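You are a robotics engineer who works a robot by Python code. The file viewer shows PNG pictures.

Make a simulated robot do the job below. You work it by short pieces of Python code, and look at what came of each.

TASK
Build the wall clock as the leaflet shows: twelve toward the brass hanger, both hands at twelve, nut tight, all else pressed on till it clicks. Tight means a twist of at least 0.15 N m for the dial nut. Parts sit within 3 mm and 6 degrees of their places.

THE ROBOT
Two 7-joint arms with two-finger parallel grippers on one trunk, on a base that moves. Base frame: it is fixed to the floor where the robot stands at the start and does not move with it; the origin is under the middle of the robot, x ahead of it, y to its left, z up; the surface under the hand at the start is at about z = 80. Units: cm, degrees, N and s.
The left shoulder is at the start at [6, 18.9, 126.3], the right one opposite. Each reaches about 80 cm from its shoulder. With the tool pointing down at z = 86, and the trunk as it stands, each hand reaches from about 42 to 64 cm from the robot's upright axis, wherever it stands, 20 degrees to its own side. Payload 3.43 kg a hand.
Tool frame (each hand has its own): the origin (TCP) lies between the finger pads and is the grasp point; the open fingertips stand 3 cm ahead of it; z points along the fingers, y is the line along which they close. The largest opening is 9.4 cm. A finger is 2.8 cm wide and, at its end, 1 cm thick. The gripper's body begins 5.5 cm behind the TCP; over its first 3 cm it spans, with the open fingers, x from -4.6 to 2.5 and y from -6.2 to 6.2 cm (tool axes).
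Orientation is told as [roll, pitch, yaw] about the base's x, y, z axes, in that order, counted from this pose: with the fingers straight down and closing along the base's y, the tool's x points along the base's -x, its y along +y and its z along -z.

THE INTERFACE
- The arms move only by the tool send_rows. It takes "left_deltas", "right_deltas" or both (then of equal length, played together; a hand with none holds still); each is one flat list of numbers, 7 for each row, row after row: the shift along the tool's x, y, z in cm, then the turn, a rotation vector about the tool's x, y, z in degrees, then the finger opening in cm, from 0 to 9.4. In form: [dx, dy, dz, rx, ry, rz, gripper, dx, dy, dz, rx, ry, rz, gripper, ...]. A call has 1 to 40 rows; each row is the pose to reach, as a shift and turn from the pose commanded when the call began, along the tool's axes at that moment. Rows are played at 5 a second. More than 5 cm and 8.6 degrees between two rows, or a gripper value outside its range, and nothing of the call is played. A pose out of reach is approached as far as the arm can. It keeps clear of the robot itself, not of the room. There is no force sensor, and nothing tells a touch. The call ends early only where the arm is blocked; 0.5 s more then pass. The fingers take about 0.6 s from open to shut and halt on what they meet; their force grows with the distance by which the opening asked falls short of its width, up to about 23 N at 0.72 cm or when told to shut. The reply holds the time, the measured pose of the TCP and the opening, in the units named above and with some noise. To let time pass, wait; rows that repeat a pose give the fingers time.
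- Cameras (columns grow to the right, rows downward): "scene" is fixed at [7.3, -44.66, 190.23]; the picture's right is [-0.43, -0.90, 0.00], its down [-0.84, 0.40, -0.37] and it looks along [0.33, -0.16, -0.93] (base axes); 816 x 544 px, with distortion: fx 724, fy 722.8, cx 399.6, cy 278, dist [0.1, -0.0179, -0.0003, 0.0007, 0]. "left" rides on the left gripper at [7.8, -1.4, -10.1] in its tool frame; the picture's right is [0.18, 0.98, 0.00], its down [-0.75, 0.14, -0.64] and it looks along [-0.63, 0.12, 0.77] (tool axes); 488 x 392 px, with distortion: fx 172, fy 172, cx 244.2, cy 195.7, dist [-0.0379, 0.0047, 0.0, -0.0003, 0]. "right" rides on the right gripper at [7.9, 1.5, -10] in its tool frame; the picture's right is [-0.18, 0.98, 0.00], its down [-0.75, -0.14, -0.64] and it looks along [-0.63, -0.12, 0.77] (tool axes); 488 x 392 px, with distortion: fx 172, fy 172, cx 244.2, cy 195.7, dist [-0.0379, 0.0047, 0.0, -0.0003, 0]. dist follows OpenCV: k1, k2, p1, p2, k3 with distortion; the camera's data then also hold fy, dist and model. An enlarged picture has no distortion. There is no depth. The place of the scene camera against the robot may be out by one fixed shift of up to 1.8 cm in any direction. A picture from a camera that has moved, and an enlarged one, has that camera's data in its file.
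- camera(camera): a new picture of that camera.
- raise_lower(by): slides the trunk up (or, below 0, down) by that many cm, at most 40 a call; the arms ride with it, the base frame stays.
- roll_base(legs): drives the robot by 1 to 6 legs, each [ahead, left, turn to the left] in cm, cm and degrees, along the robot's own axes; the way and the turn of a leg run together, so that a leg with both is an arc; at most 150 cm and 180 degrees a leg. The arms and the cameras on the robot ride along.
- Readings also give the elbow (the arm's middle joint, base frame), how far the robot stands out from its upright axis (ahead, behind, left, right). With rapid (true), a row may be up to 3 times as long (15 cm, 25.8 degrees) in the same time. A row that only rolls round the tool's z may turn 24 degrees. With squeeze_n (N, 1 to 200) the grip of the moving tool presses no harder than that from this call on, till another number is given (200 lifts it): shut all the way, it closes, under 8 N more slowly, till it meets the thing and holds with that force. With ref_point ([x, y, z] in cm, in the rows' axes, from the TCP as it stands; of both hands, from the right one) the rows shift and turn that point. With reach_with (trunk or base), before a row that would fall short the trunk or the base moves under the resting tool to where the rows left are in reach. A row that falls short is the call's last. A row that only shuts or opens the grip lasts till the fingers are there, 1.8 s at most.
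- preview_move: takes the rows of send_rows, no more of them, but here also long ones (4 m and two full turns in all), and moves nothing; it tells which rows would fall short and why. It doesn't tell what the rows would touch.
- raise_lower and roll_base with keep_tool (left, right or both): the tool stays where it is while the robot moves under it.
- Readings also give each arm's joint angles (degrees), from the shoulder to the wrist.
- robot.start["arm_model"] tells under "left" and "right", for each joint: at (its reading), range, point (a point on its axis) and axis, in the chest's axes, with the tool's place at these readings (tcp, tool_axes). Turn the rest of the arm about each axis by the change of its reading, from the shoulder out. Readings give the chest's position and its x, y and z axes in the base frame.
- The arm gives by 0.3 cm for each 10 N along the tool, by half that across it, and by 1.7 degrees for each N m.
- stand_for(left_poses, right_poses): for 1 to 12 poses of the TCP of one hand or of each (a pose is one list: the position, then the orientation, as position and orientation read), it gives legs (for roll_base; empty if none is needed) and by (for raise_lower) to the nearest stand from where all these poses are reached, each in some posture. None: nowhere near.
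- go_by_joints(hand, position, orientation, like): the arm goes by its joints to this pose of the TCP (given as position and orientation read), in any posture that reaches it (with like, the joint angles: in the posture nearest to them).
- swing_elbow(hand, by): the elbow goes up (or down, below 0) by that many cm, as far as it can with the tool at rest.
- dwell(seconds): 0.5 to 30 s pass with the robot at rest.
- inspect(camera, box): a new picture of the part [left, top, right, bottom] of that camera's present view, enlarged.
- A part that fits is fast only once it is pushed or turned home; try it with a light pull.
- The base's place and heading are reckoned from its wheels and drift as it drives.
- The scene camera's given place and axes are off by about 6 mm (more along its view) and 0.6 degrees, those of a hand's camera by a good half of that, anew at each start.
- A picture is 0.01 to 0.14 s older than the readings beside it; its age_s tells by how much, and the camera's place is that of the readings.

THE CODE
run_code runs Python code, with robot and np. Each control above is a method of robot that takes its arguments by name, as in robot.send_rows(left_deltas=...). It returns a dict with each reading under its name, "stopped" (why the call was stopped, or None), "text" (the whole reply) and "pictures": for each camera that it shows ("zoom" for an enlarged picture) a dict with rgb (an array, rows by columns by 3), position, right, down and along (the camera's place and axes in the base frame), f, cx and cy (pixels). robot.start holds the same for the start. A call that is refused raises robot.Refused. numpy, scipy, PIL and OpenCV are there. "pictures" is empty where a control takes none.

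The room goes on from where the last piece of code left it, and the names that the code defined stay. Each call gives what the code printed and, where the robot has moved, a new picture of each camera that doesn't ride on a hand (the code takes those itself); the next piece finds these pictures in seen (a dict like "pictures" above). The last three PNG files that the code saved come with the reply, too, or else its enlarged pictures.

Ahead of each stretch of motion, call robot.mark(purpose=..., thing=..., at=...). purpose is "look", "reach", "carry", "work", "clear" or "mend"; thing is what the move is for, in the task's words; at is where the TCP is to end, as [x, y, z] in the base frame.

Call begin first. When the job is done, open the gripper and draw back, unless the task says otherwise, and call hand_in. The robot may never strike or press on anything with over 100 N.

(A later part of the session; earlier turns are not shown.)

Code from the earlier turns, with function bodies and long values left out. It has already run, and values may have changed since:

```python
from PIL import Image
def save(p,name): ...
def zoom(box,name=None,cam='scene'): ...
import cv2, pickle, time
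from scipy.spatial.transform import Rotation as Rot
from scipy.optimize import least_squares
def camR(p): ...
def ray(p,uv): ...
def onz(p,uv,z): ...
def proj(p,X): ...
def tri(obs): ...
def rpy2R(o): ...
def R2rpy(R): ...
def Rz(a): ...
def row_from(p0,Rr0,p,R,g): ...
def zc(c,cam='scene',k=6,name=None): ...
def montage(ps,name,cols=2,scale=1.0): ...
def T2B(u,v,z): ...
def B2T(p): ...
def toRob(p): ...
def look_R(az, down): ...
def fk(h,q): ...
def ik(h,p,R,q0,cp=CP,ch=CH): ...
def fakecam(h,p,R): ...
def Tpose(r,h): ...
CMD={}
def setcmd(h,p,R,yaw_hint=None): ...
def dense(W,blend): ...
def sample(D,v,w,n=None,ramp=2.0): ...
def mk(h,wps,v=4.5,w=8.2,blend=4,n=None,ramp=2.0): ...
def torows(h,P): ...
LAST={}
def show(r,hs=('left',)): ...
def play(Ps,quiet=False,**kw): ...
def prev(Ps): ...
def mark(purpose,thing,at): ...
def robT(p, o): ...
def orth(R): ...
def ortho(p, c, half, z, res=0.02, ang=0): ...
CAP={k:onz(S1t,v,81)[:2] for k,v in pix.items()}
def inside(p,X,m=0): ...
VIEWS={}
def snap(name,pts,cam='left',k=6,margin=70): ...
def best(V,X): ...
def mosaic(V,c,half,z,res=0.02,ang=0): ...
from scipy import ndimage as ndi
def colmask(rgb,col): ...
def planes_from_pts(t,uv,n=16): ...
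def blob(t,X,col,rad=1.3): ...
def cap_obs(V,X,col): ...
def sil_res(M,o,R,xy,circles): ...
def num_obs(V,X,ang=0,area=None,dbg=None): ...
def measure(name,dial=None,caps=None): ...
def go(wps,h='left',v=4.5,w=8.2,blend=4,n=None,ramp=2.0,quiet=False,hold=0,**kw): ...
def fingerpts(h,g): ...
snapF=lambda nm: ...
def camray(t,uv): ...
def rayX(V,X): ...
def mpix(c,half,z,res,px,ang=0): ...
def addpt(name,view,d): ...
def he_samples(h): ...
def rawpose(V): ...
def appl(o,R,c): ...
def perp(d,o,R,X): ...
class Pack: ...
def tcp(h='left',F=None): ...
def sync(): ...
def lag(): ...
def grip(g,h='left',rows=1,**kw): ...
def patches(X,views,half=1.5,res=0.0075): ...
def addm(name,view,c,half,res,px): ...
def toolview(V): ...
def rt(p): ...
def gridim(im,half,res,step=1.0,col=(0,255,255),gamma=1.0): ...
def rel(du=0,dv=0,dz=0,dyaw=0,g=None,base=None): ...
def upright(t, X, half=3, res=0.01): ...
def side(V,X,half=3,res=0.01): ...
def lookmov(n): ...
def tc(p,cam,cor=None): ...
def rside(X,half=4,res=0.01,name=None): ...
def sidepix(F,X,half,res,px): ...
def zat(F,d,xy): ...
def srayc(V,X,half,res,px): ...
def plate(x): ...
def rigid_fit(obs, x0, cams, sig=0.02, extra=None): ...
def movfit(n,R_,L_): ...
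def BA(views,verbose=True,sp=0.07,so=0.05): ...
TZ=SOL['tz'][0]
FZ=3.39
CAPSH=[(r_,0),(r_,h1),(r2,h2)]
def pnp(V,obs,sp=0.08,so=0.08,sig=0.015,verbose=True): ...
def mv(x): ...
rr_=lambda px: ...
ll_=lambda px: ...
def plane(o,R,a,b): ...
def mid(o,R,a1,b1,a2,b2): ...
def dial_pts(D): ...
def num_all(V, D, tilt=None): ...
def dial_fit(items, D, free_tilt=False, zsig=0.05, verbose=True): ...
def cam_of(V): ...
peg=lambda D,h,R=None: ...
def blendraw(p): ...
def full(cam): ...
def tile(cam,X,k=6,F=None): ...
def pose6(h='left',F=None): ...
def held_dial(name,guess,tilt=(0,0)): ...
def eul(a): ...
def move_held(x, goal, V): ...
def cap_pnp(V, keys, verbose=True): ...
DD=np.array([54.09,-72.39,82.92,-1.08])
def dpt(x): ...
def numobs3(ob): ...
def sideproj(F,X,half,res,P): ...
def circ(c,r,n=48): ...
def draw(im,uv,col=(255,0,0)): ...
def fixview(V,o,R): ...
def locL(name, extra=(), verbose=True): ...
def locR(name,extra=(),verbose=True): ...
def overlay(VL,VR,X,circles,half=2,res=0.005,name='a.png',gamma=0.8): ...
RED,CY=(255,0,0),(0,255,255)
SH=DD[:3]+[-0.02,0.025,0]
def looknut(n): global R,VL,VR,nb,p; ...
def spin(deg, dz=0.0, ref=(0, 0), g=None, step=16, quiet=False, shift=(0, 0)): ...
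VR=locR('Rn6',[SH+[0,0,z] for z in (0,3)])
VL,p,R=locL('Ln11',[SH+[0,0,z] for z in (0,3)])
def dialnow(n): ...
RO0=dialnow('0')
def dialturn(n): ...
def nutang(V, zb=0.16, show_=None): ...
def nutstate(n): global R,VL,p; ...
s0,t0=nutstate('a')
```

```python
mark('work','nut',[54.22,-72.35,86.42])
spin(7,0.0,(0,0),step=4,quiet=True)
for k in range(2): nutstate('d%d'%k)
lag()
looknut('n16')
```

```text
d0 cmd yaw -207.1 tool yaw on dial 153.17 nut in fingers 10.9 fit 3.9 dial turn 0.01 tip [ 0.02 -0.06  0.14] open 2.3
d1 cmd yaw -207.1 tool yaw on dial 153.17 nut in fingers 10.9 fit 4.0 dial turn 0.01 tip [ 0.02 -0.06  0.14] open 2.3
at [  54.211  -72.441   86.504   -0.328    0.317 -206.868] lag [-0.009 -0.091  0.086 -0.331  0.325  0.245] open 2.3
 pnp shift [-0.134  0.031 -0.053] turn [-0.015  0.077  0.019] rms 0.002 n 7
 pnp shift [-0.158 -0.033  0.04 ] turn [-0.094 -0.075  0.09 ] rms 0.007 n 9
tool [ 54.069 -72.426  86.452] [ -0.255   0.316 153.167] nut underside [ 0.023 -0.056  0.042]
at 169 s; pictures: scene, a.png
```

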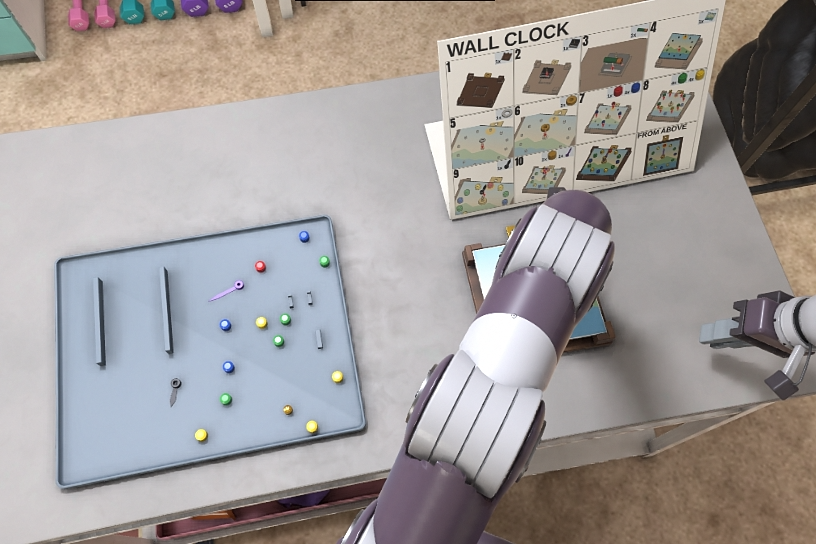

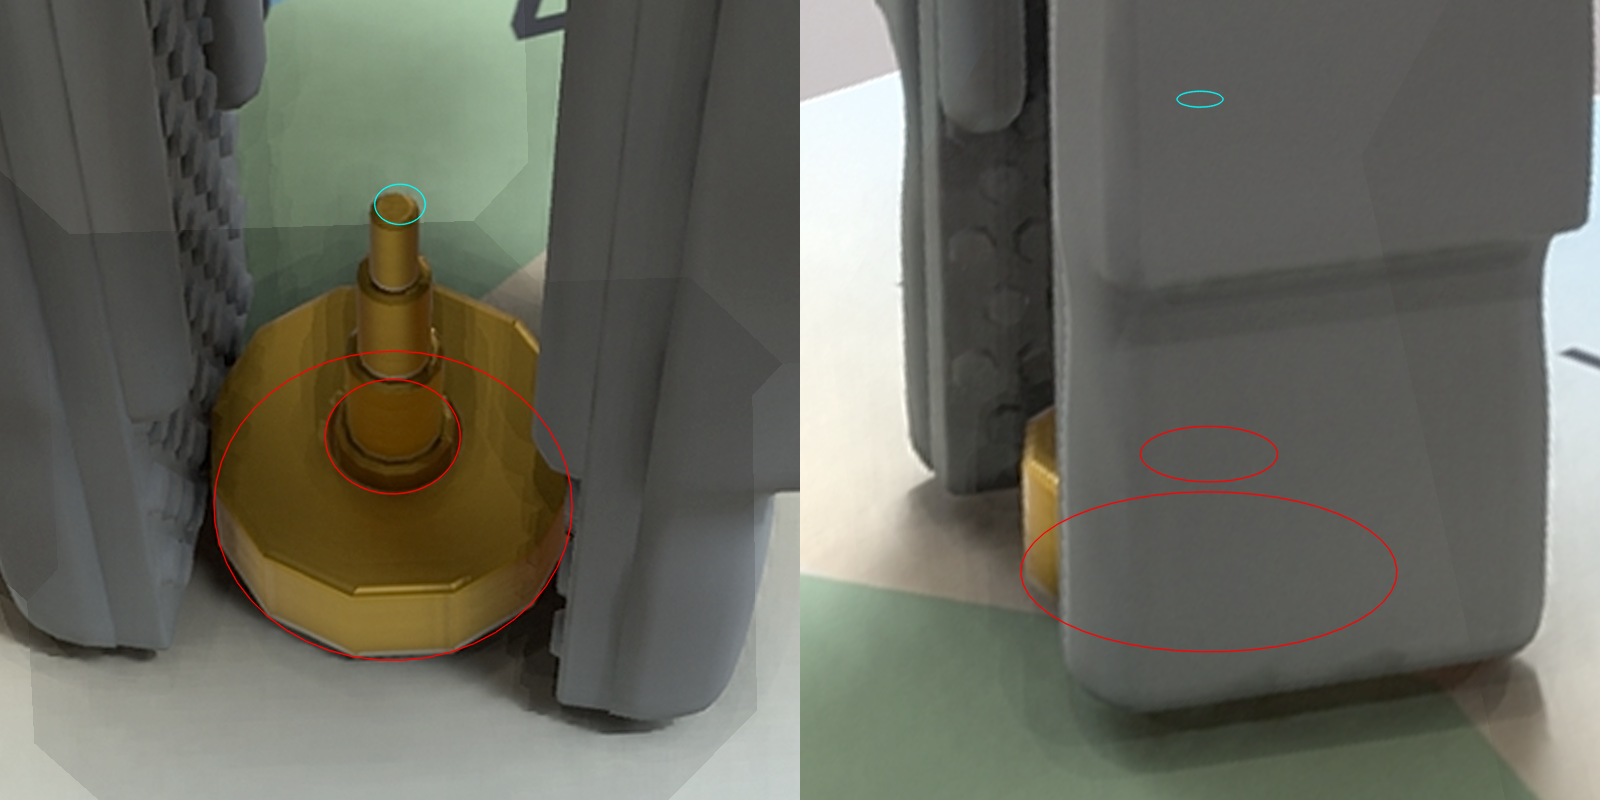

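```python
mark('work','nut',[54.22,-72.35,86.7])
go([rel(0,0,0.28,0,3.3)],n=1,quiet=True)
nutstate('e0')
spin(-57,0.0,(0,0),step=20,quiet=True)
grip(0.0,quiet=True)
nutstate('e1'); y1=R2rpy(R)[2]; a1=nutang(VL,0.1)[0]; c1=CMD['left'][5]
spin(20,0.12,(0,0),step=8,quiet=True)
nutstate('e2'); y2=R2rpy(R)[2]; a2=nutang(VL,0.1)[0]; c2=CMD['left'][5]
print('nut turned',(a1-a2+15)%30-15,'lag before',y1-c1,'after',y2-c2)
lag()
looknut('n17')
```

```text
e0 cmd yaw -207.1 tool yaw on dial 153.02 nut in fingers 10.9 fit 4.0 dial turn -0.03 tip [-0.07 -0.02  0.24] open 3.28
e1 cmd yaw -150.1 tool yaw on dial -149.83 nut in fingers 14.0 fit 5.3 dial turn -0.07 tip [ 0.03 -0.08  0.19] open 2.19
e2 cmd yaw -170.1 tool yaw on dial -169.24 nut in fingers -2.8 fit 6.8 dial turn -0.55 tip [-0.02 -0.09  0.16] open 2.31
nut turned 6.280003415672553 lag before 0.2839033039789456 after 0.872841732068224
at [  54.07   -72.359   86.537   -0.371    0.567 -169.866] lag [-0.149 -0.009 -0.041 -0.368  0.575  0.248] open 2.31
 pnp shift [-0.069 -0.039 -0.076] turn [-0.049  0.376 -0.502] rms 0.004 n 6
 pnp shift [ 0.002 -0.252  0.061] turn [-0.004  0.171 -0.255] rms 0.008 n 8
tool [ 54.022 -72.479  86.467] [  -0.388    0.518 -169.239] nut underside [-0.022 -0.085  0.058]
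at 173 s; pictures: scene, a.png
```

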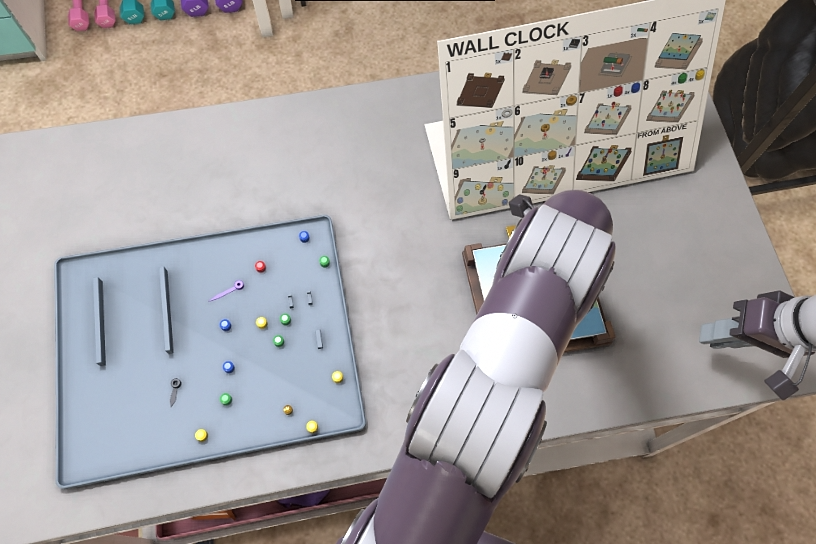

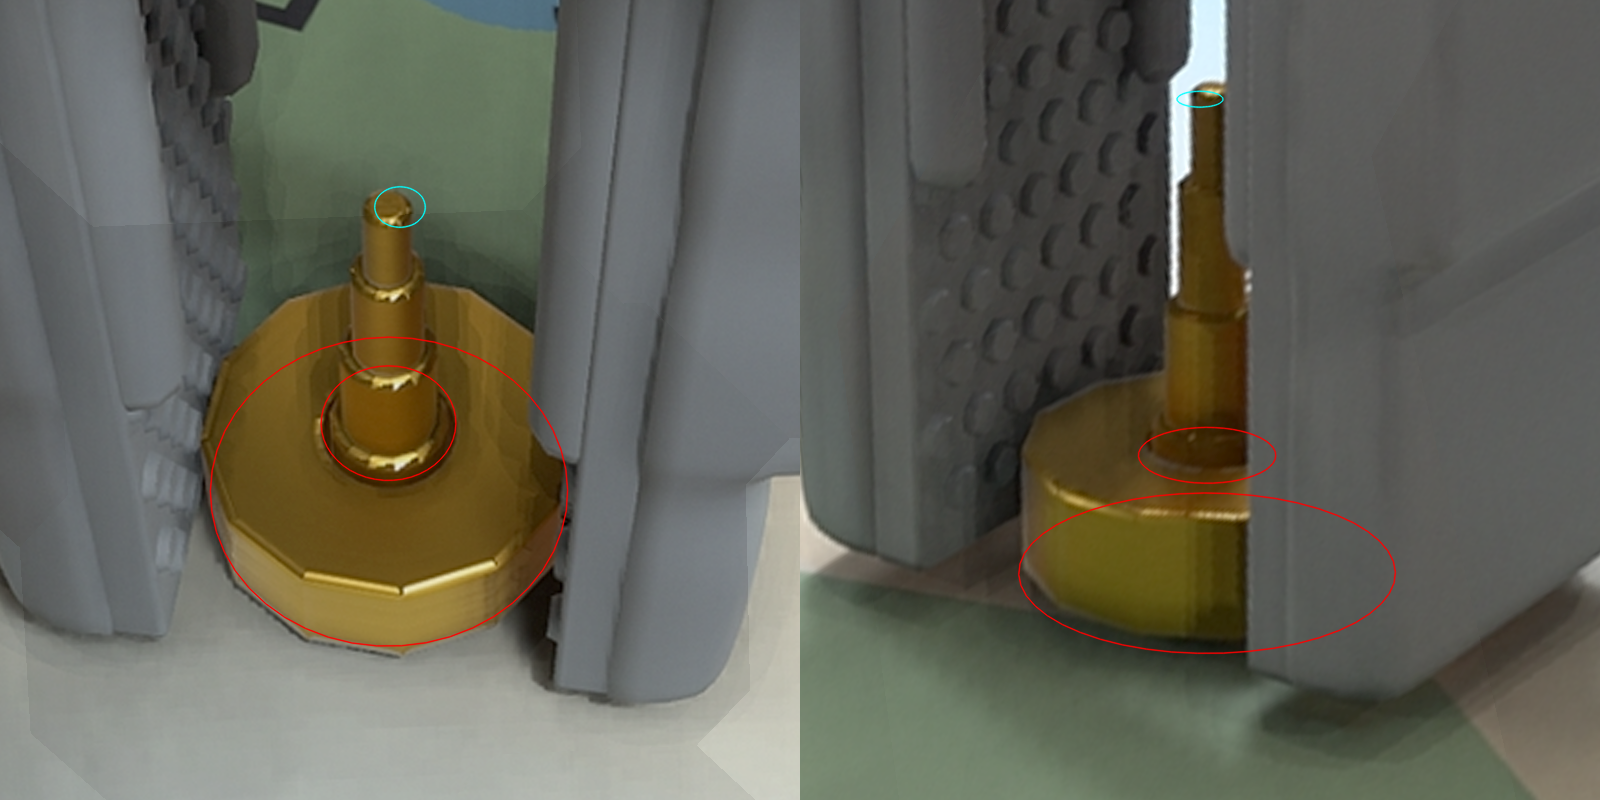

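```python
print(CAPSH,CAP)
pts=[np.r_[CAP[k],TZ+0.7] for k in CAP]+[np.array(x) for x in ([51.1,-15.8,TZ],[47.5,-15.2,TZ],[65.3,-26.5,TZ],[64.3,-22.5,TZ],[44,-31.7,TZ])]
VS=snap('S20',pts,'scene',margin=90)
for k in CAP:
    M=cap_obs(VS,np.r_[CAP[k],TZ+0.7],k[0]); F=rt(VS['F'])
    s=least_squares(lambda x:sil_res(M,F['position'],camR(F),x,[(a,TZ+b) for a,b in CAPSH]),CAP[k])
    print(k,s.x,s.x-CAP[k],np.abs(s.fun).max().round(3))
Image.fromarray(mosaic(VS,(56,-28),20,TZ+0.3,0.035)).save('a.png')
```

```text
[(np.float64(0.7910479026448634), 0), (np.float64(0.7910479026448634), np.float64(1.0632634209480996)), (np.float64(0.451685131732437), np.float64(1.323642487129528))] {'red': array([ 67.728, -30.371]), 'b1': array([ 71.61 , -38.068]), 'b2': array([ 58.997, -23.803]), 'b3': array([ 52.228, -23.523]), 'g1': array([ 66.584, -40.588]), 'g2': array([ 58.074, -33.004]), 'g3': array([ 54.789, -31.491]), 'g4': array([ 47.404, -22.6  ]), 'y1': array([ 58.232, -29.333]), 'y2': array([ 47.331, -39.443]), 'y3': array([ 42.804, -18.611]), 'y4': array([ 40.712, -34.545])}
red [ 67.714 -30.348] [-0.014  0.023] 0.04
b1 [ 71.605 -38.046] [-0.005  0.021] 0.062
b2 [ 58.985 -23.78 ] [-0.012  0.023] 0.05
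b3 [ 52.211 -23.496] [-0.017  0.026] 0.059
g1 [ 66.577 -40.562] [-0.007  0.026] 0.059
g2 [ 58.058 -32.982] [-0.016  0.022] 0.028
g3 [ 54.768 -31.472] [-0.021  0.019] 0.044
g4 [ 47.388 -22.583] [-0.016  0.017] 0.046
y1 [ 58.213 -29.319] [-0.019  0.014] 0.031
y2 [ 47.316 -39.414] [-0.015  0.028] 0.051
y3 [ 42.81  -18.589] [0.006 0.023] 0.03
y4 [ 40.698 -34.514] [-0.014  0.031] 0.057
at 173 s; pictures: a.png
```

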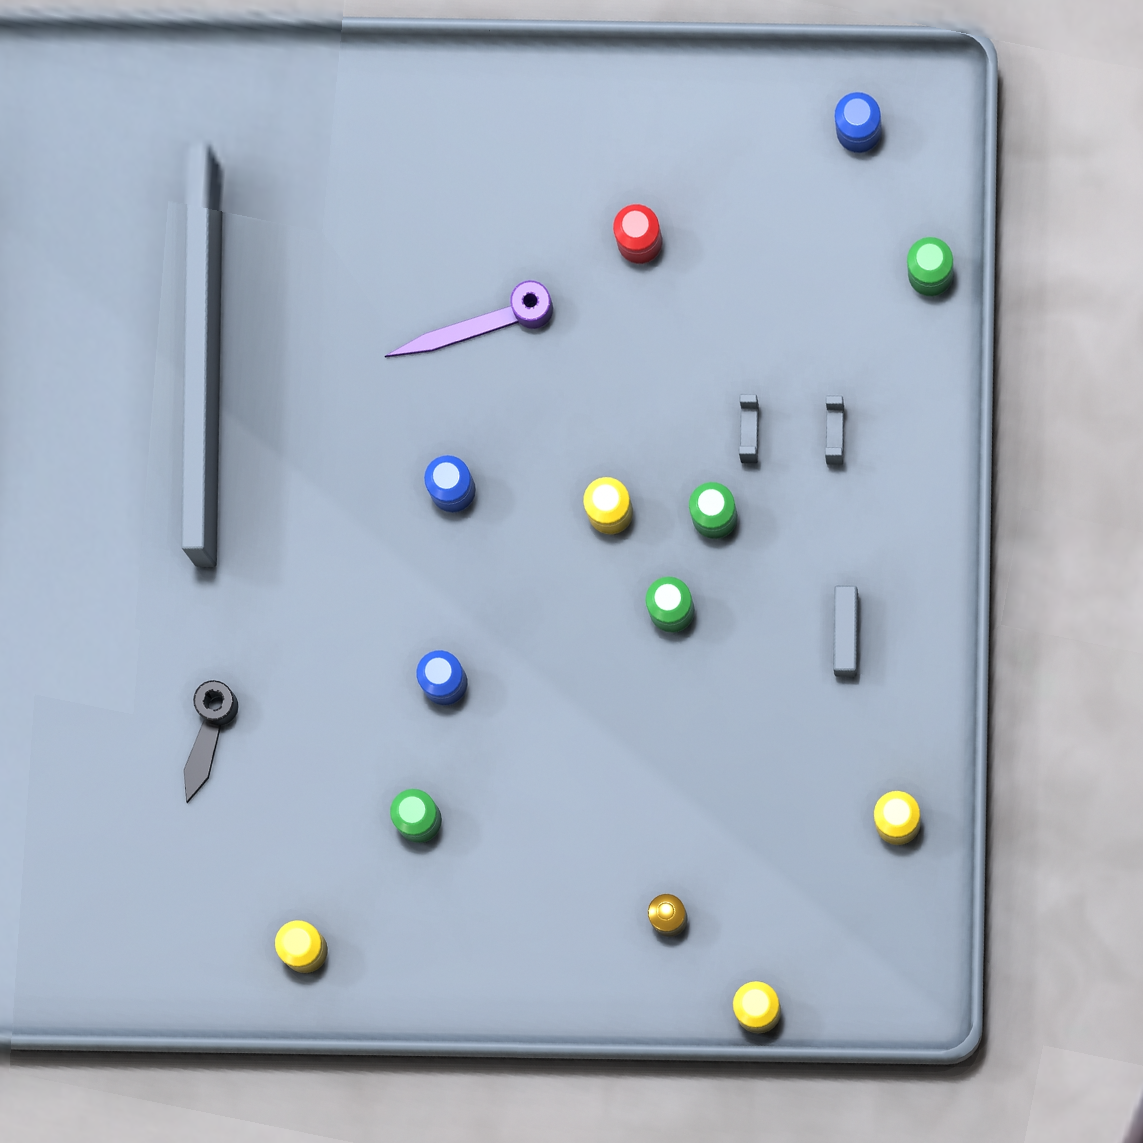

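```python
CAP={k:CAP[k]+[-0.007,0.012] for k in CAP}
mark('clear','nut',[54.2,-72.4,92])
grip(3.2,quiet=True)
mark('reach','red cap',np.r_[CAP['red'],83.9])
c=CMD['left']
go([np.r_[c[:2],93,0,0,c[5]+5,3.2],np.r_[CAP['red'],90,0,0,-47,3.0],np.r_[CAP['red'],83.9,0,0,-45,3.0]],blend=3)
lag()
VS=snap('S21',dial_pts(DD)+[SH],'scene',margin=75)
ob=num_all(VS,DD); o,Rc=cam_of(VS)
x=dial_fit([(o,Rc,ob)],DD,zsig=0.01); print(x[[0,1,2,5]]-DD)
VL=snap('Lp0',[np.r_[CAP['red'],TZ+0.7]],'left')
montage([side(VL,np.r_[CAP['red'],TZ+0.7],3,0.0075),mosaic(VS,DD,13,DD[2],0.0325)],'a.png')
```

```text
left t 177.7 pos [ 67.56 -30.33  84.11] rpy [  0.6  -0.2 -44.6] open 3.08 err [-0.16  0.03  0.21] q [ 57.  66.  22.  54.   0.  38. -59.] 
at [ 67.551 -30.319  84.077   0.542  -0.202 -44.666] lag [-0.171  0.041  0.177  0.542 -0.202  0.334] open 3.08
dial [ 54.146 -72.362  82.924  -0.004  -0.001  -1.518] rms 0.0041 n [12]
[ 0.056  0.028  0.004 -0.438]
at 178 s; pictures: scene, a.png
```

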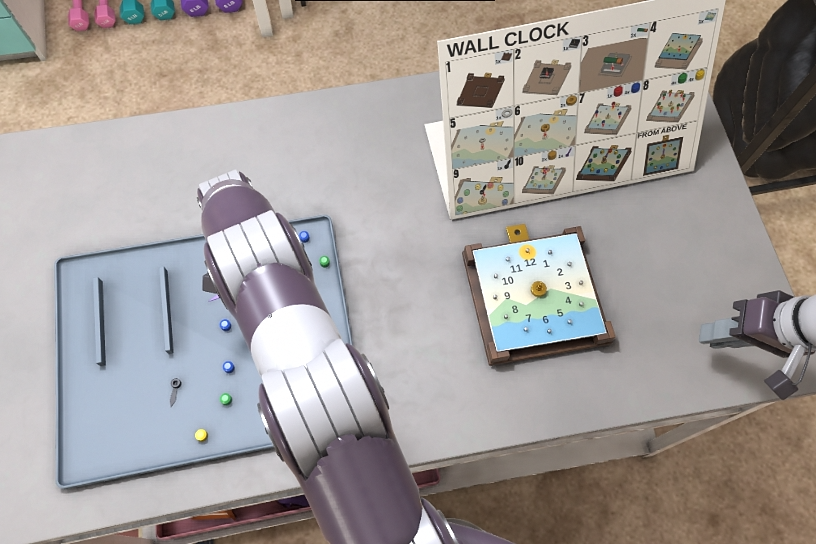

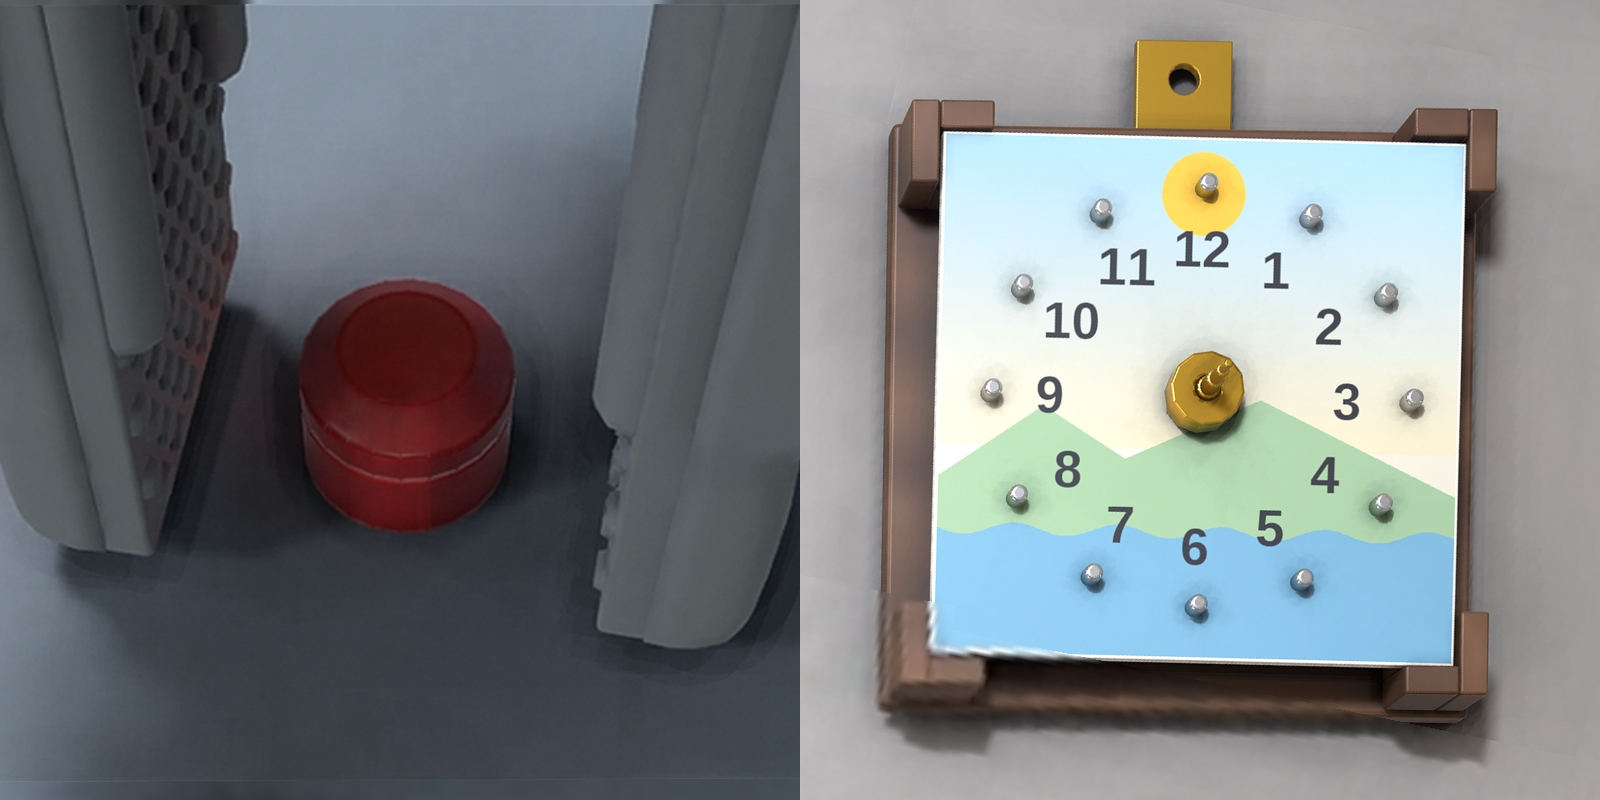

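```python
DD=np.array([x[0],x[1],82.92,x[5]]); SH=DD[:3]+[0.03,-0.01,0]
lag()
z=zoom([570,40,715,185],'b.png')
mark('reach','red cap',np.r_[CAP['red'],83.85])
a=np.mean([pose6() for _ in range(4)],0); print(a)
d=np.r_[CAP['red'],83.82]-a[:3]; print('corr',d)
if np.linalg.norm(d)>0.15: go([rel(*d,0,2.2)],n=1,quiet=True)
grip(0.0)
a=np.mean([pose6() for _ in range(4)],0); print(a)
VL=snap('Lp1',[np.r_[CAP['red'],TZ+0.7]],'left')
montage([side(VL,np.r_[CAP['red'],TZ+0.7],2,0.005)],'a.png',cols=1)
```

```text
at [ 67.551 -30.319  84.077   0.542  -0.202 -44.666] lag [-0.171  0.041  0.177  0.542 -0.202  0.334] open 3.08
[ 67.551 -30.319  84.077   0.542  -0.202 -44.666]
corr [ 0.171 -0.041 -0.257]
left t 179.1 pos [ 67.65 -30.36  83.64] rpy [  0.4  -0.1 -44.6] open 1.5 err [-0.24  0.04 -0.  ] q [ 57.  68.  21.  53.  -0.  38. -59.] 
[ 67.641 -30.387  83.635   0.364  -0.107 -44.691]
at 179 s; pictures: scene, b.png, a.png
```

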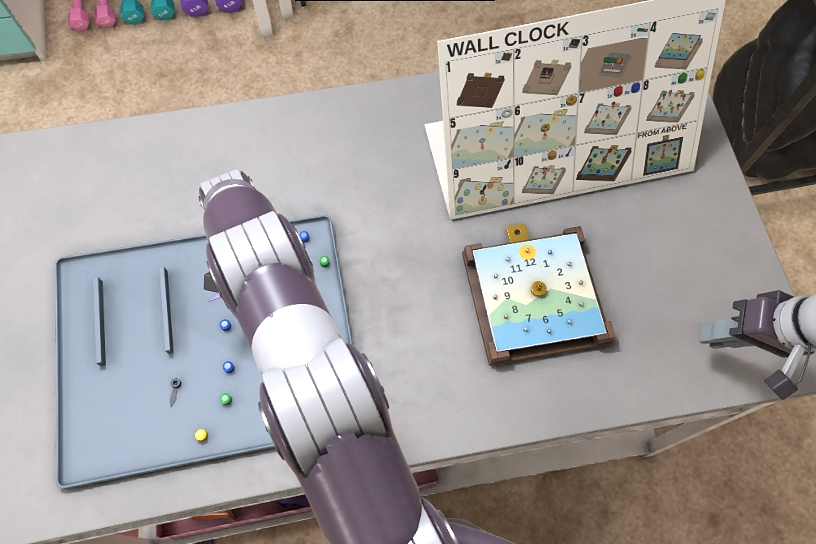

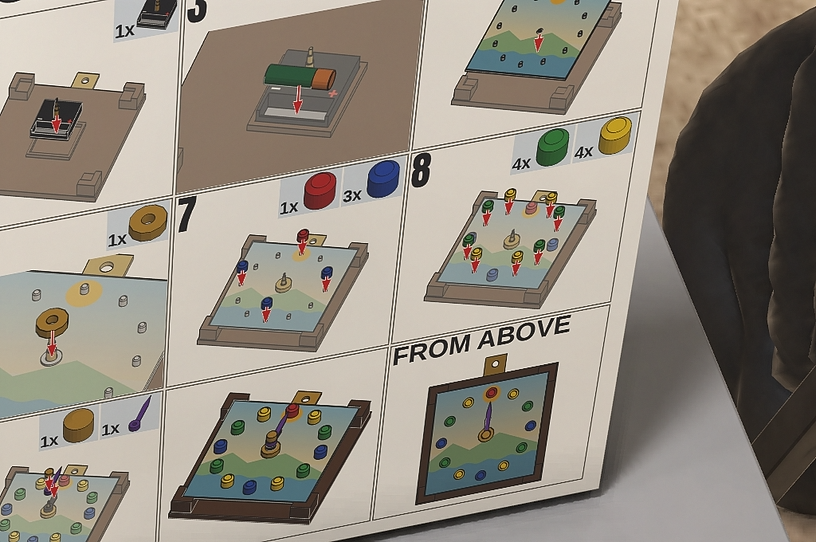

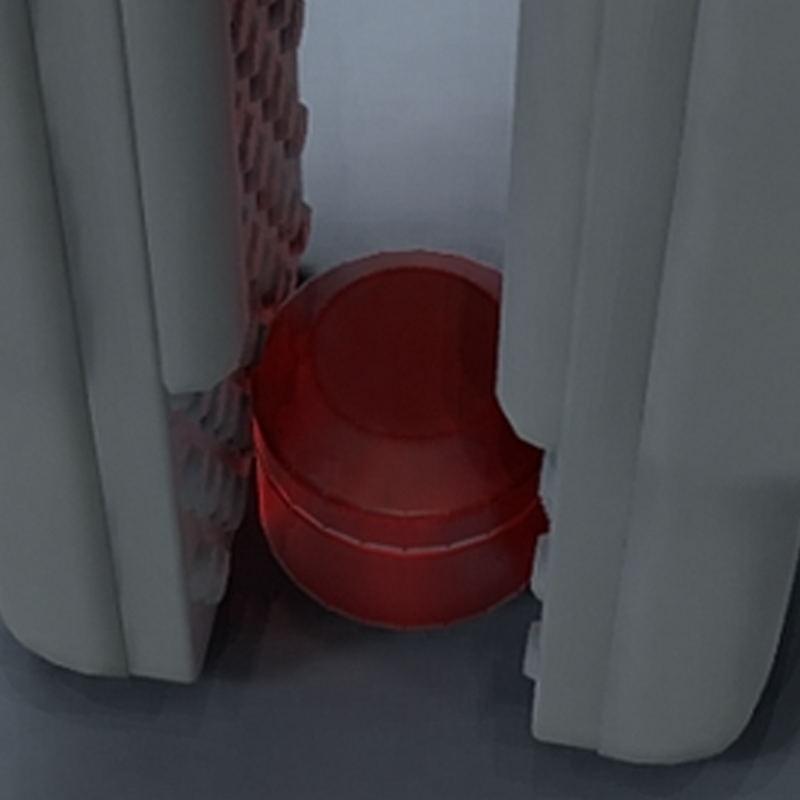

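```python
def sil_planes(V,X,shape,arcs,half=1.7,res=0.005,reach=0.2,Rk=np.eye(3)):
    # planes that touch a turned part's outline, found by colour along the outline's normals
    C=np.array(X,float)+[0,0,shape[-1][1]/2]; im=side(V,C,half,res); F=V['F']; o=F['position']
    a=cv2.GaussianBlur(im.astype(np.float32),(0,0),1.5)+6; ch=a/a.sum(2,keepdims=True)
    f=C-o; L=np.linalg.norm(f); f/=L; rr=np.cross(f,[0,0,1.]); rr/=np.linalg.norm(rr); up=np.cross(rr,f); n=im.shape[0]
    t=np.radians(np.arange(0,360,2.)); P=np.concatenate([X+np.c_[r*np.cos(t),r*np.sin(t),0*t+z]@Rk.T for r,z in shape])
    q=sideproj(F,C,half,res,P); M=[]; pts=[]; s=np.arange(-reach,reach+1e-6,res/2)/res
    for th in np.radians(arcs):
        nn=np.array([np.sin(th),-np.cos(th)]); tt=np.array([nn[1],-nn[0]]); b=q[np.argmax(q@nn)]
        G=b+s[:,None,None]*nn+np.arange(-4,5,2.)[None,:,None]*tt
        pr=cv2.remap(ch,G[...,0].astype(np.float32),G[...,1].astype(np.float32),cv2.INTER_LINEAR).mean(1)
        ax=pr[:12].mean(0)-pr[-12:].mean(0)
        if np.linalg.norm(ax)<0.035: continue
        w=(pr-pr[-12:].mean(0))@ax/(ax@ax); g=-np.gradient(ndi.gaussian_filter1d(w,3)); k=8+np.argmax(g[8:-8])
        e=b+s[k]*nn; pts.append(e)
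        W=lambda e:C+(e[0]-(n-1)/2)*res*rr-(e[1]-(n-1)/2)*res*up-o
        m=np.cross(W(e),W(e+20*tt)); m/=np.linalg.norm(m)
        if m@(nn[0]*rr-nn[1]*up)<0: m=-m
        M.append(m)
    return o,np.array(M).reshape(-1,3),im,np.array(pts).reshape(-1,2),C
def sil3(o,M,X,shape):
    hh=np.hypot(M[:,0],M[:,1]); return np.max([M@(X+[0,0,z]-o)+r*hh for r,z in shape],axis=0)
ARC_L=np.r_[np.arange(-36,21,4),np.arange(152,236,4)]
ARC_R=np.r_[np.arange(-44,45,4),np.arange(140,221,4)]
def partfit(views,X0,shape,sig=(0.3,0.3,0.3),name=None,verbose=True,extra=None):
    X=np.array(X0,float)
    for reach in (0.3,0.14):
        S=[sil_planes(V,X,shape,arcs,reach=reach) for V,arcs in views]
        f=lambda x:np.concatenate([sil3(s_[0],s_[1],x,shape)/0.01 for s_ in S]+[(x-X0)/np.array(sig)*2])
        s=least_squares(f,X,loss='cauchy',f_scale=2); X=s.x
    if verbose: print(' fit',X,'med',round(float(np.median(np.abs(s.fun[:-3])))*0.01,3),'n',[len(s_[1]) for s_ in S])
    ims=[]
    for (V,_),(o,M,im,pts,C) in zip(views,S):
        im=(255*(im/255.)**0.75).astype(np.uint8)
        for r_,z in shape: draw(im,sideproj(V['F'],C,1.7,0.005,circ(X+[0,0,z],r_)),(255,255,255))
        for c,r_,col in (extra or []): draw(im,sideproj(V['F'],C,1.7,0.005,circ(c,r_)),col)
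        for e in pts: cv2.circle(im,(int(e[0]),int(e[1])),2,(0,255,0),-1)
        ims.append(im)
    if name: montage(ims,name,cols=len(ims))
    return X,ims
def asfixed(V):
    o,Rc=cam_of(V); return fixview(V,o,Rc)
CAPSH=[(float(a),float(b)) for a,b in CAPSH]
p,R=tcp('left',VL['F'])
X,_=partfit([(asfixed(VL),ARC_L)],np.r_[p[:2],TZ],CAPSH,(0.3,0.3,0.01),'a.png')
print('in tool',R.T@(X-p), 'vs CAP',X[:2]-CAP['red'])
```

```text
fit [ 67.584 -30.36   80.221] med 0.009 n [36]
in tool [ 0.065 -0.042  3.414] vs CAP [-0.137 -0.001]
at 179 s; pictures: a.png
```

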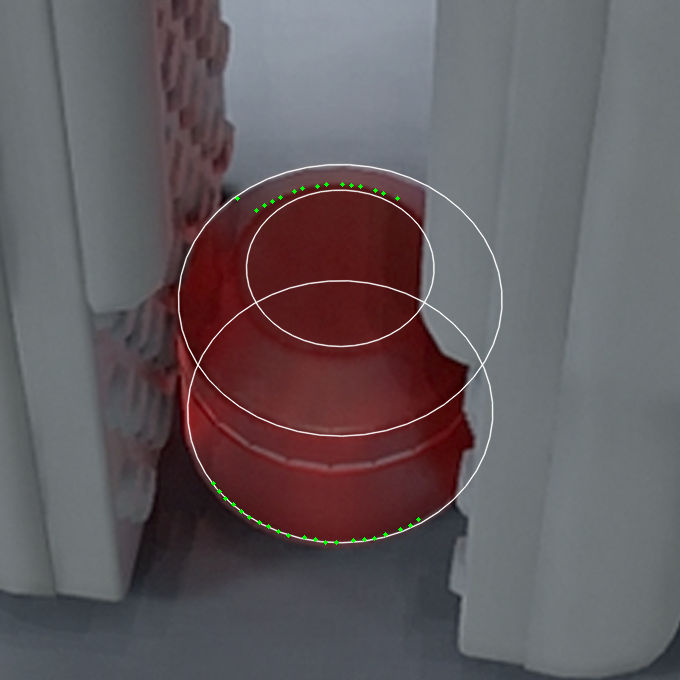

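```python
OFF=R.T@(X-p)
ARC_L=np.arange(150,240,3.)
def carry(h,name,yaw=45,hov=1.0,zc_=91,bias=(0,0,0)):
    T=peg(DD,h)+[0,0,hov]-rpy2R([0,0,yaw])@OFF+bias
    mark('carry',name,T); c=CMD['left']
    go([np.r_[c[:2],89.5,0,0,c[5],0],np.r_[T[:2],zc_,0,0,yaw,0],np.r_[T,0,0,yaw,0]],blend=[3.5,2.0],hold=1)
def caplook(h,n,name='a.png'):
    global VL,VR,p,R,XC,OFF
    P=peg(DD,h)
    VL,p,R=locL('Lc'+n,[P+[0,0,1]],False); VR=locR('Rc'+n,[P+[0,0,1]],False)
    XC,ims=partfit([(VL,ARC_L),(VR,ARC_R)],p+R@OFF,CAPSH,(0.15,0.15,0.2),name,False,extra=[(P,0.3,CY),(P+[0,0,0.7],0.22,CY)])
    print(n,'cap-peg',(XC-P).round(3),'in tool',(R.T@(XC-p)).round(3),'tool-cmd',(p-CMD['left'][:3]).round(2),'rpy',R2rpy(R).round(2),'open',LAST['left_opening'])
    return XC-P
carry(12,'red cap')
e=caplook(12,'r0')
```

```text
left t 182.7 pos [ 60.93 -72.61  87.3 ] rpy [-0.  -0.2 45.3] open 1.5 err [-0.03 -0.15 -0.03] q [ 7. 64. 20. 54. -0. 42. 80.] 
r0 cap-peg [0.001 0.048 0.712] in tool [-0.003 -0.     3.52 ] tool-cmd [-0.03 -0.04 -0.18] rpy [-0.02 -0.2  45.21] open 1.5
at 183 s; pictures: scene, a.png
```

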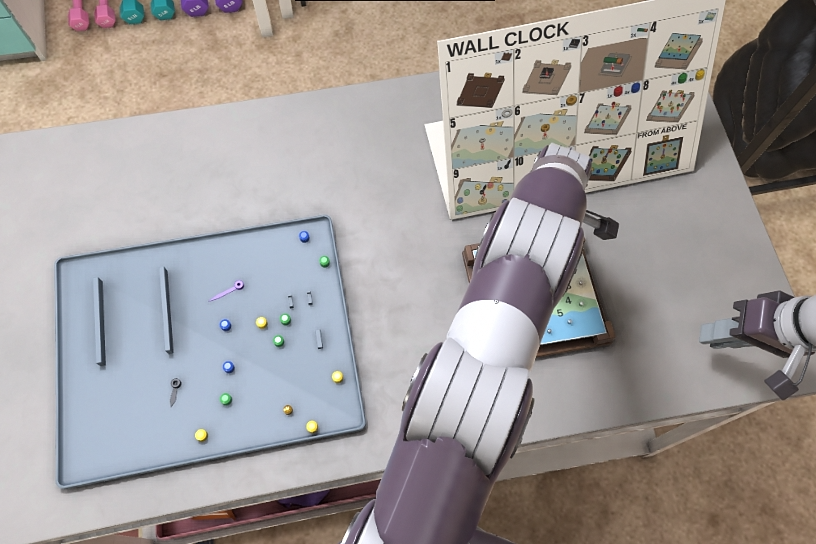

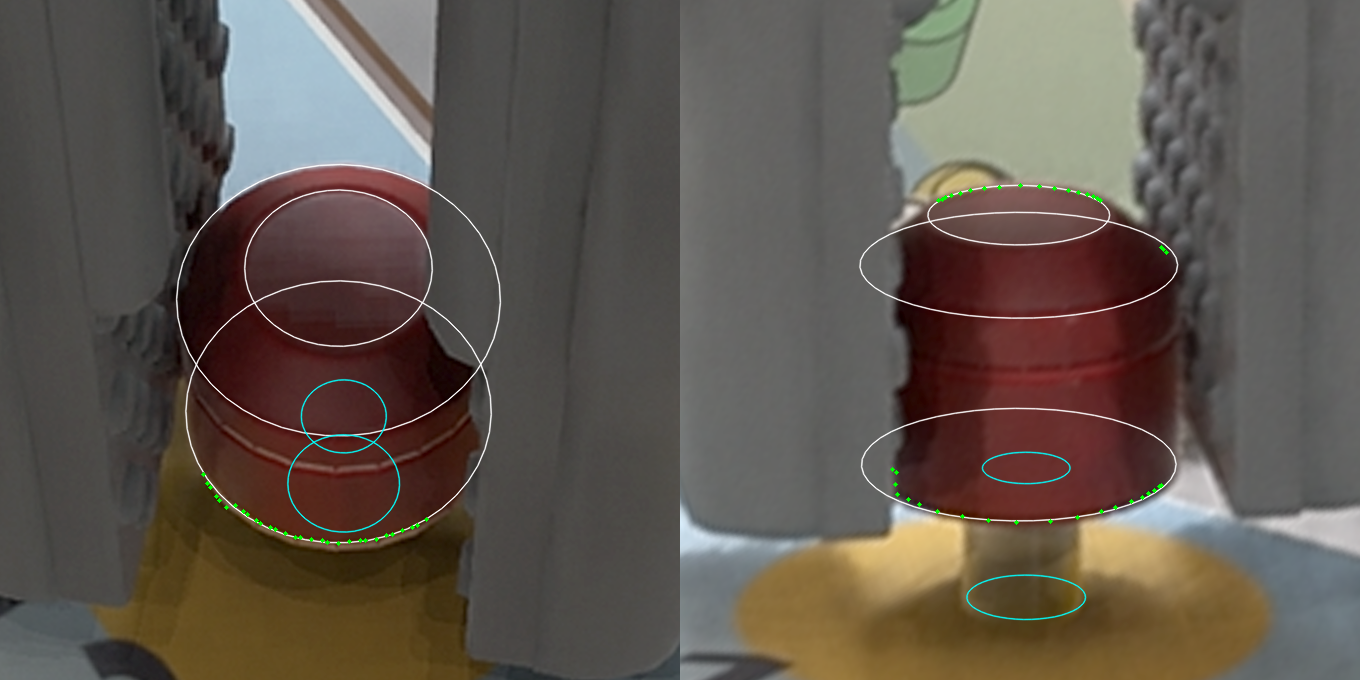

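```python
OFF=R.T@(XC-p)
mark('carry','red cap',rel(-e[0],-e[1],-0.75))
go([rel(-e[0],-e[1],-0.1),rel(-e[0],-e[1],-0.75)],n=4,blend=0.05)
e=caplook(12,'r1')
```

```text
left t 183.8 pos [ 60.88 -72.58  86.65] rpy [-0.1 -0.1 45.2] open 1.5 err [-0.08 -0.06  0.07] q [ 8. 65. 20. 53. -0. 42. 80.] 
r1 cap-peg [0.059 0.036 0.111] in tool [-0.012 -0.01   3.534] tool-cmd [ 0.02  0.   -0.02] rpy [-0.09 -0.19 45.18] open 1.5
at 184 s; pictures: scene, a.png
```

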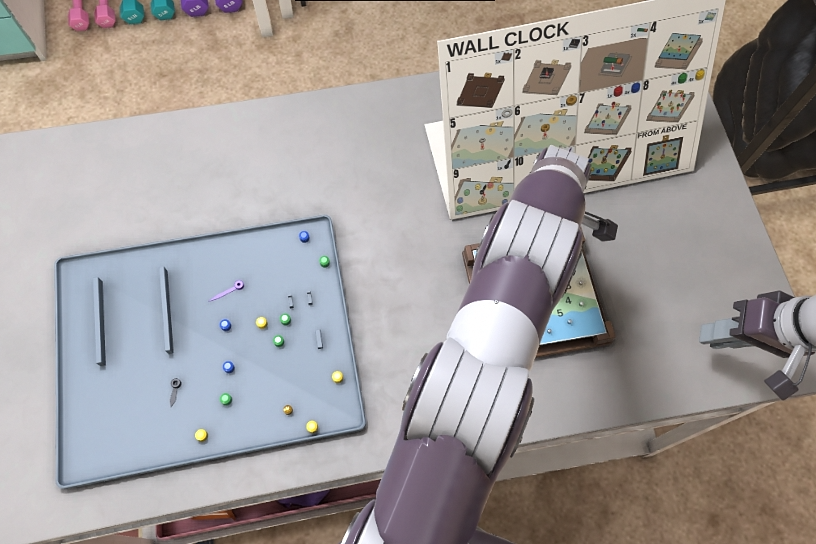

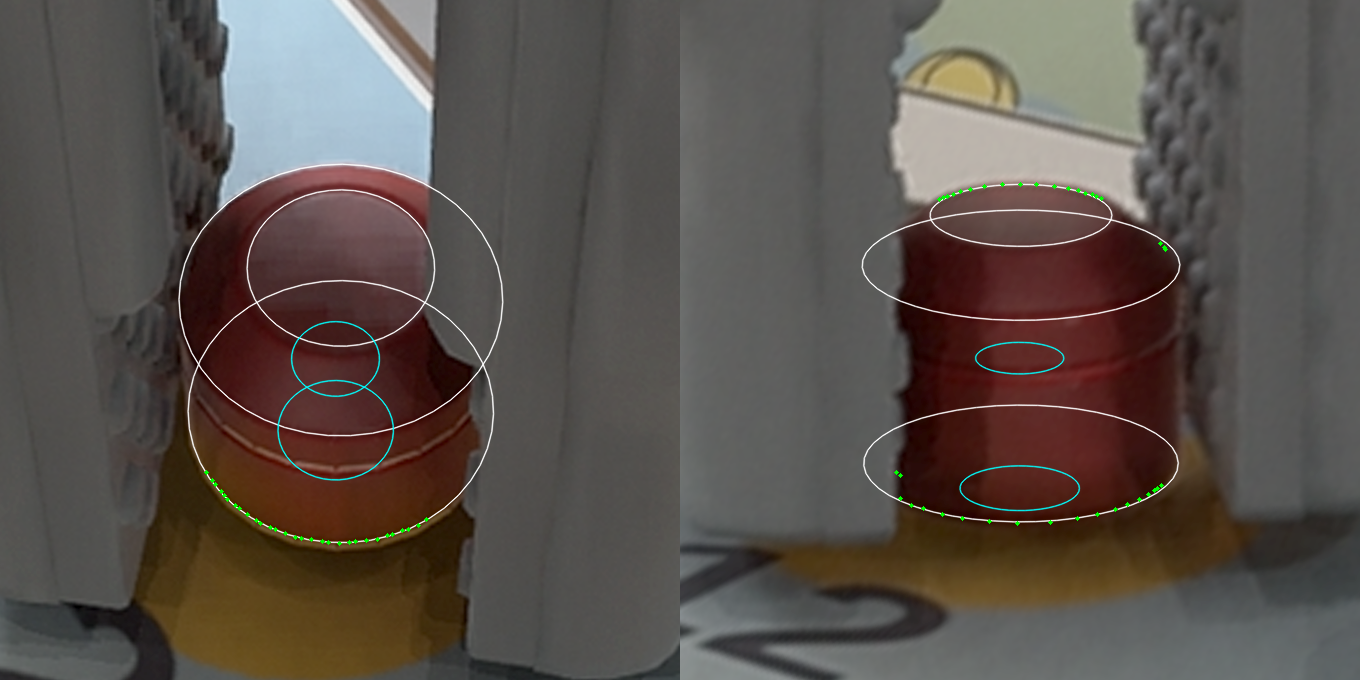

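```python
mark('work','red cap',rel(0,0,-0.55))
go([rel(0,0,-0.55)],n=3)
e=caplook(12,'r2')
```

```text
left t 184.4 pos [ 60.87 -72.61  86.5 ] rpy [-0.1 -0.1 45.2] open 1.51 err [-0.09 -0.1   0.47] q [ 7. 65. 20. 53. -0. 42. 80.] 
r2 cap-peg [ 0.007  0.044 -0.002] in tool [-0.01  -0.011  3.53 ] tool-cmd [-0.04  0.01  0.41] rpy [-0.09 -0.23 45.19] open 1.51
at 184 s; pictures: scene, a.png
```

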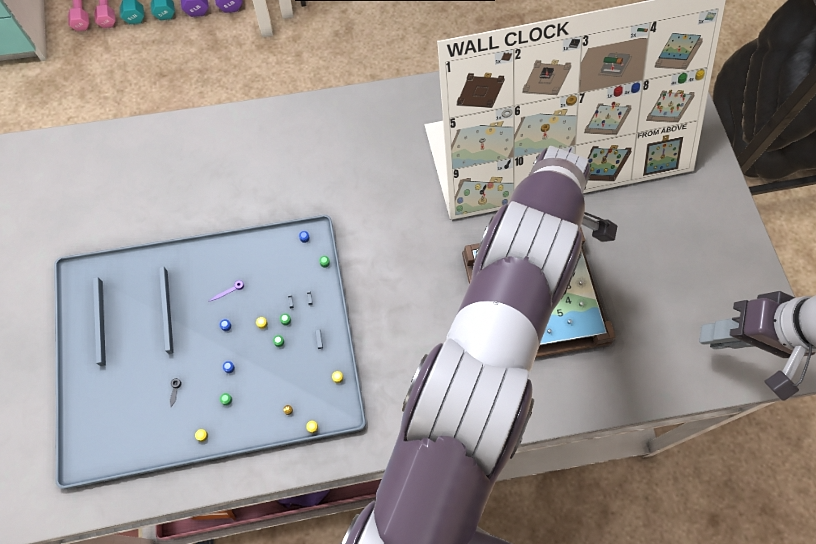

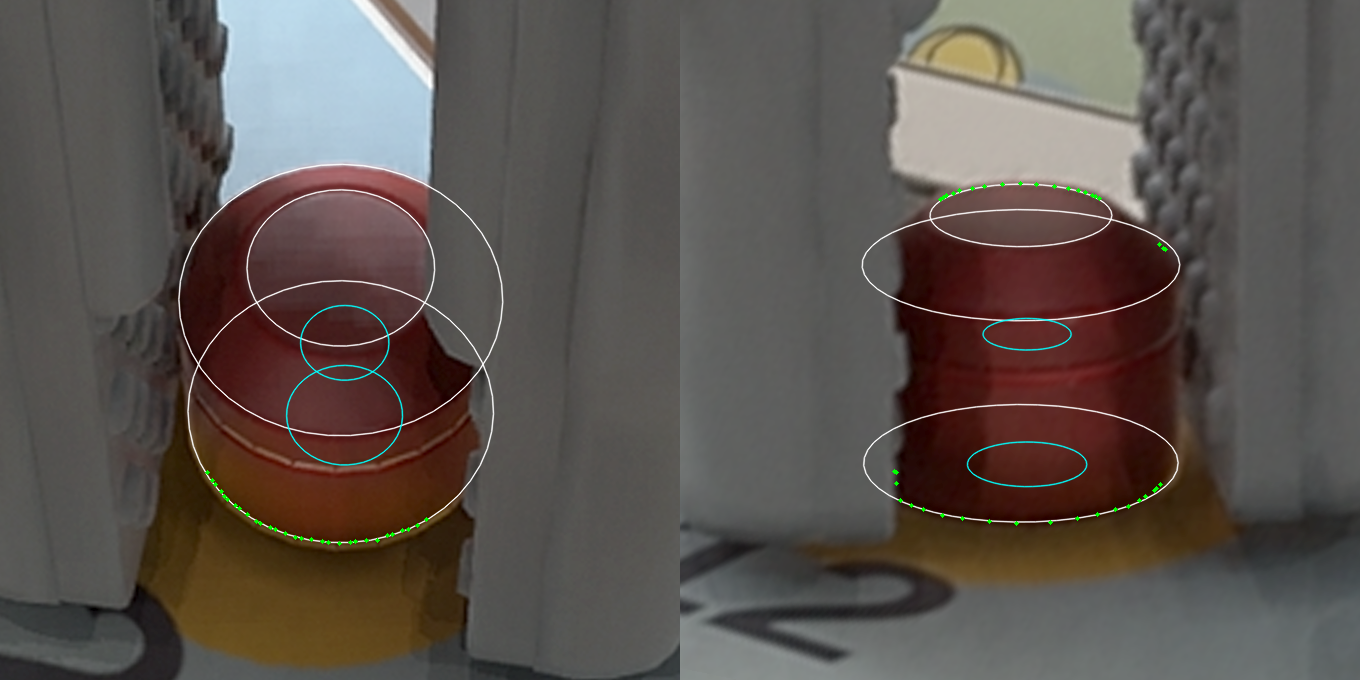

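```python
RO0=dialnow('0')
mark('work','red cap',rel(0,0,0.8))
go([rel(0,0,0.8)],n=3,squeeze_n=2)
e=caplook(12,'r3'); dialturn('1')
```

```text
left t 185.4 pos [ 60.98 -72.63  86.68] rpy [-0.1 -0.1 45.2] open 1.57 err [ 0.02 -0.12 -0.15] q [ 7. 64. 20. 53. -0. 42. 81.] 
r3 cap-peg [0.008 0.031 0.024] in tool [ 0.013 -0.02   3.338] tool-cmd [ 0.05  0.02 -0.55] rpy [ 0.82  0.65 45.01] open 1.57
dial turn [ 0.03 -1.43  0.21] shift [-0.079 -0.005  0.219]
at 185 s; pictures: scene, a.png
```

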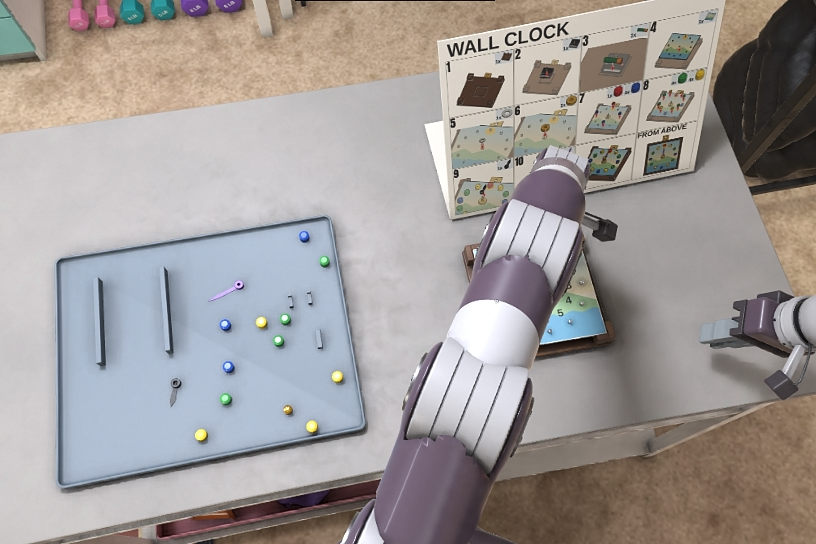

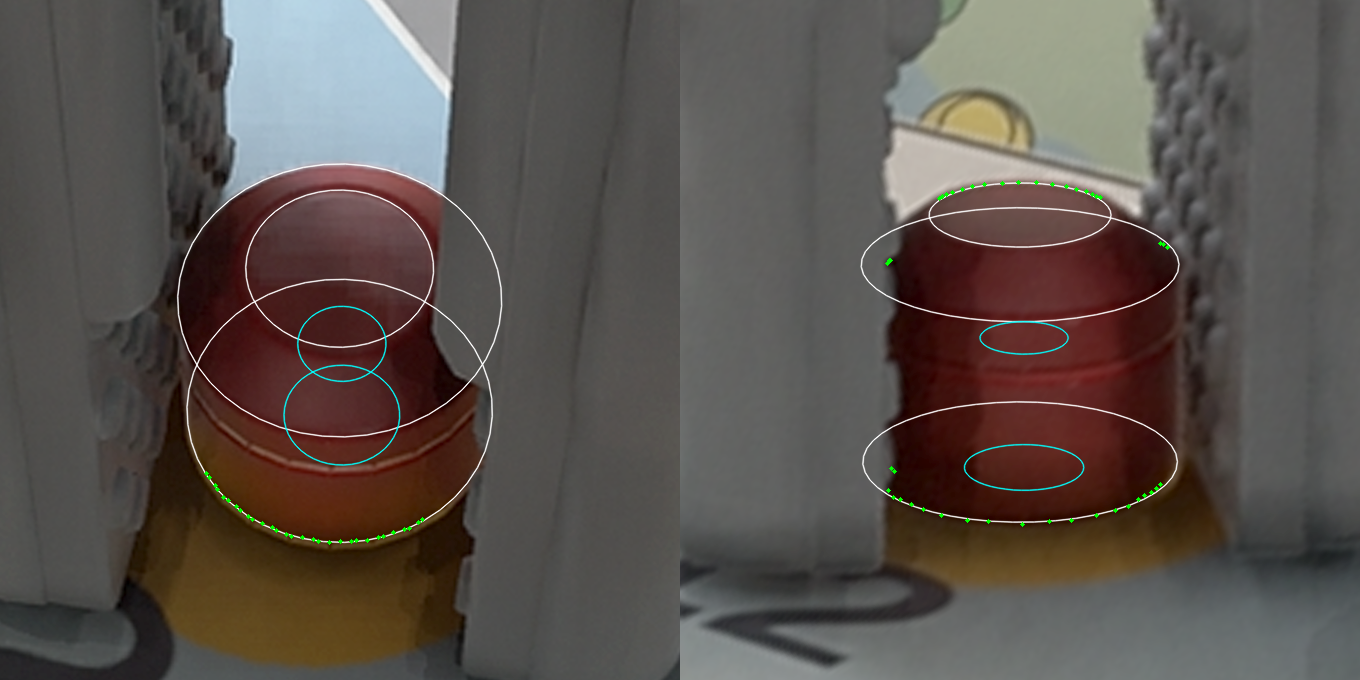

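```python
A=side(asfixed(VIEWS['Rcr2']),DD[:3]+[0,0,-1],13,0.026); B=side(asfixed(VIEWS['Rcr3']),DD[:3]+[0,0,-1],13,0.026)
F2=VIEWS['Rcr2']['F']['rgb'].astype(float); F3=VIEWS['Rcr3']['F']['rgb'].astype(float)
d=np.clip(np.abs(F2-F3)*3,0,255).astype(np.uint8)
montage([cv2.resize(F3.astype(np.uint8),None,fx=2,fy=2),cv2.resize(d,None,fx=2,fy=2)],'b.png')
mark('clear','red cap',rel(0,0,-0.35))
go([rel(0,0,-0.36)],n=2,quiet=True)
grip(2.4,squeeze_n=200)
dialturn('2')
e=caplook(12,'r4')
```

```text
left t 186.7 pos [ 60.92 -72.64  86.31] rpy [-0.  -0.1 45.2] open 2.38 err [-0.04 -0.13 -0.16] q [ 7. 65. 20. 53. -0. 42. 80.] 
dial turn [-0.01 -0.06  0.09] shift [-0.091 -0.004  0.055]
r4 cap-peg [0.004 0.031 0.006] in tool [0.003 0.036 3.327] tool-cmd [ 0.01 -0.03 -0.22] rpy [ 0.07 -0.19 45.08] open 2.38
at 187 s; pictures: scene, b.png, a.png
```

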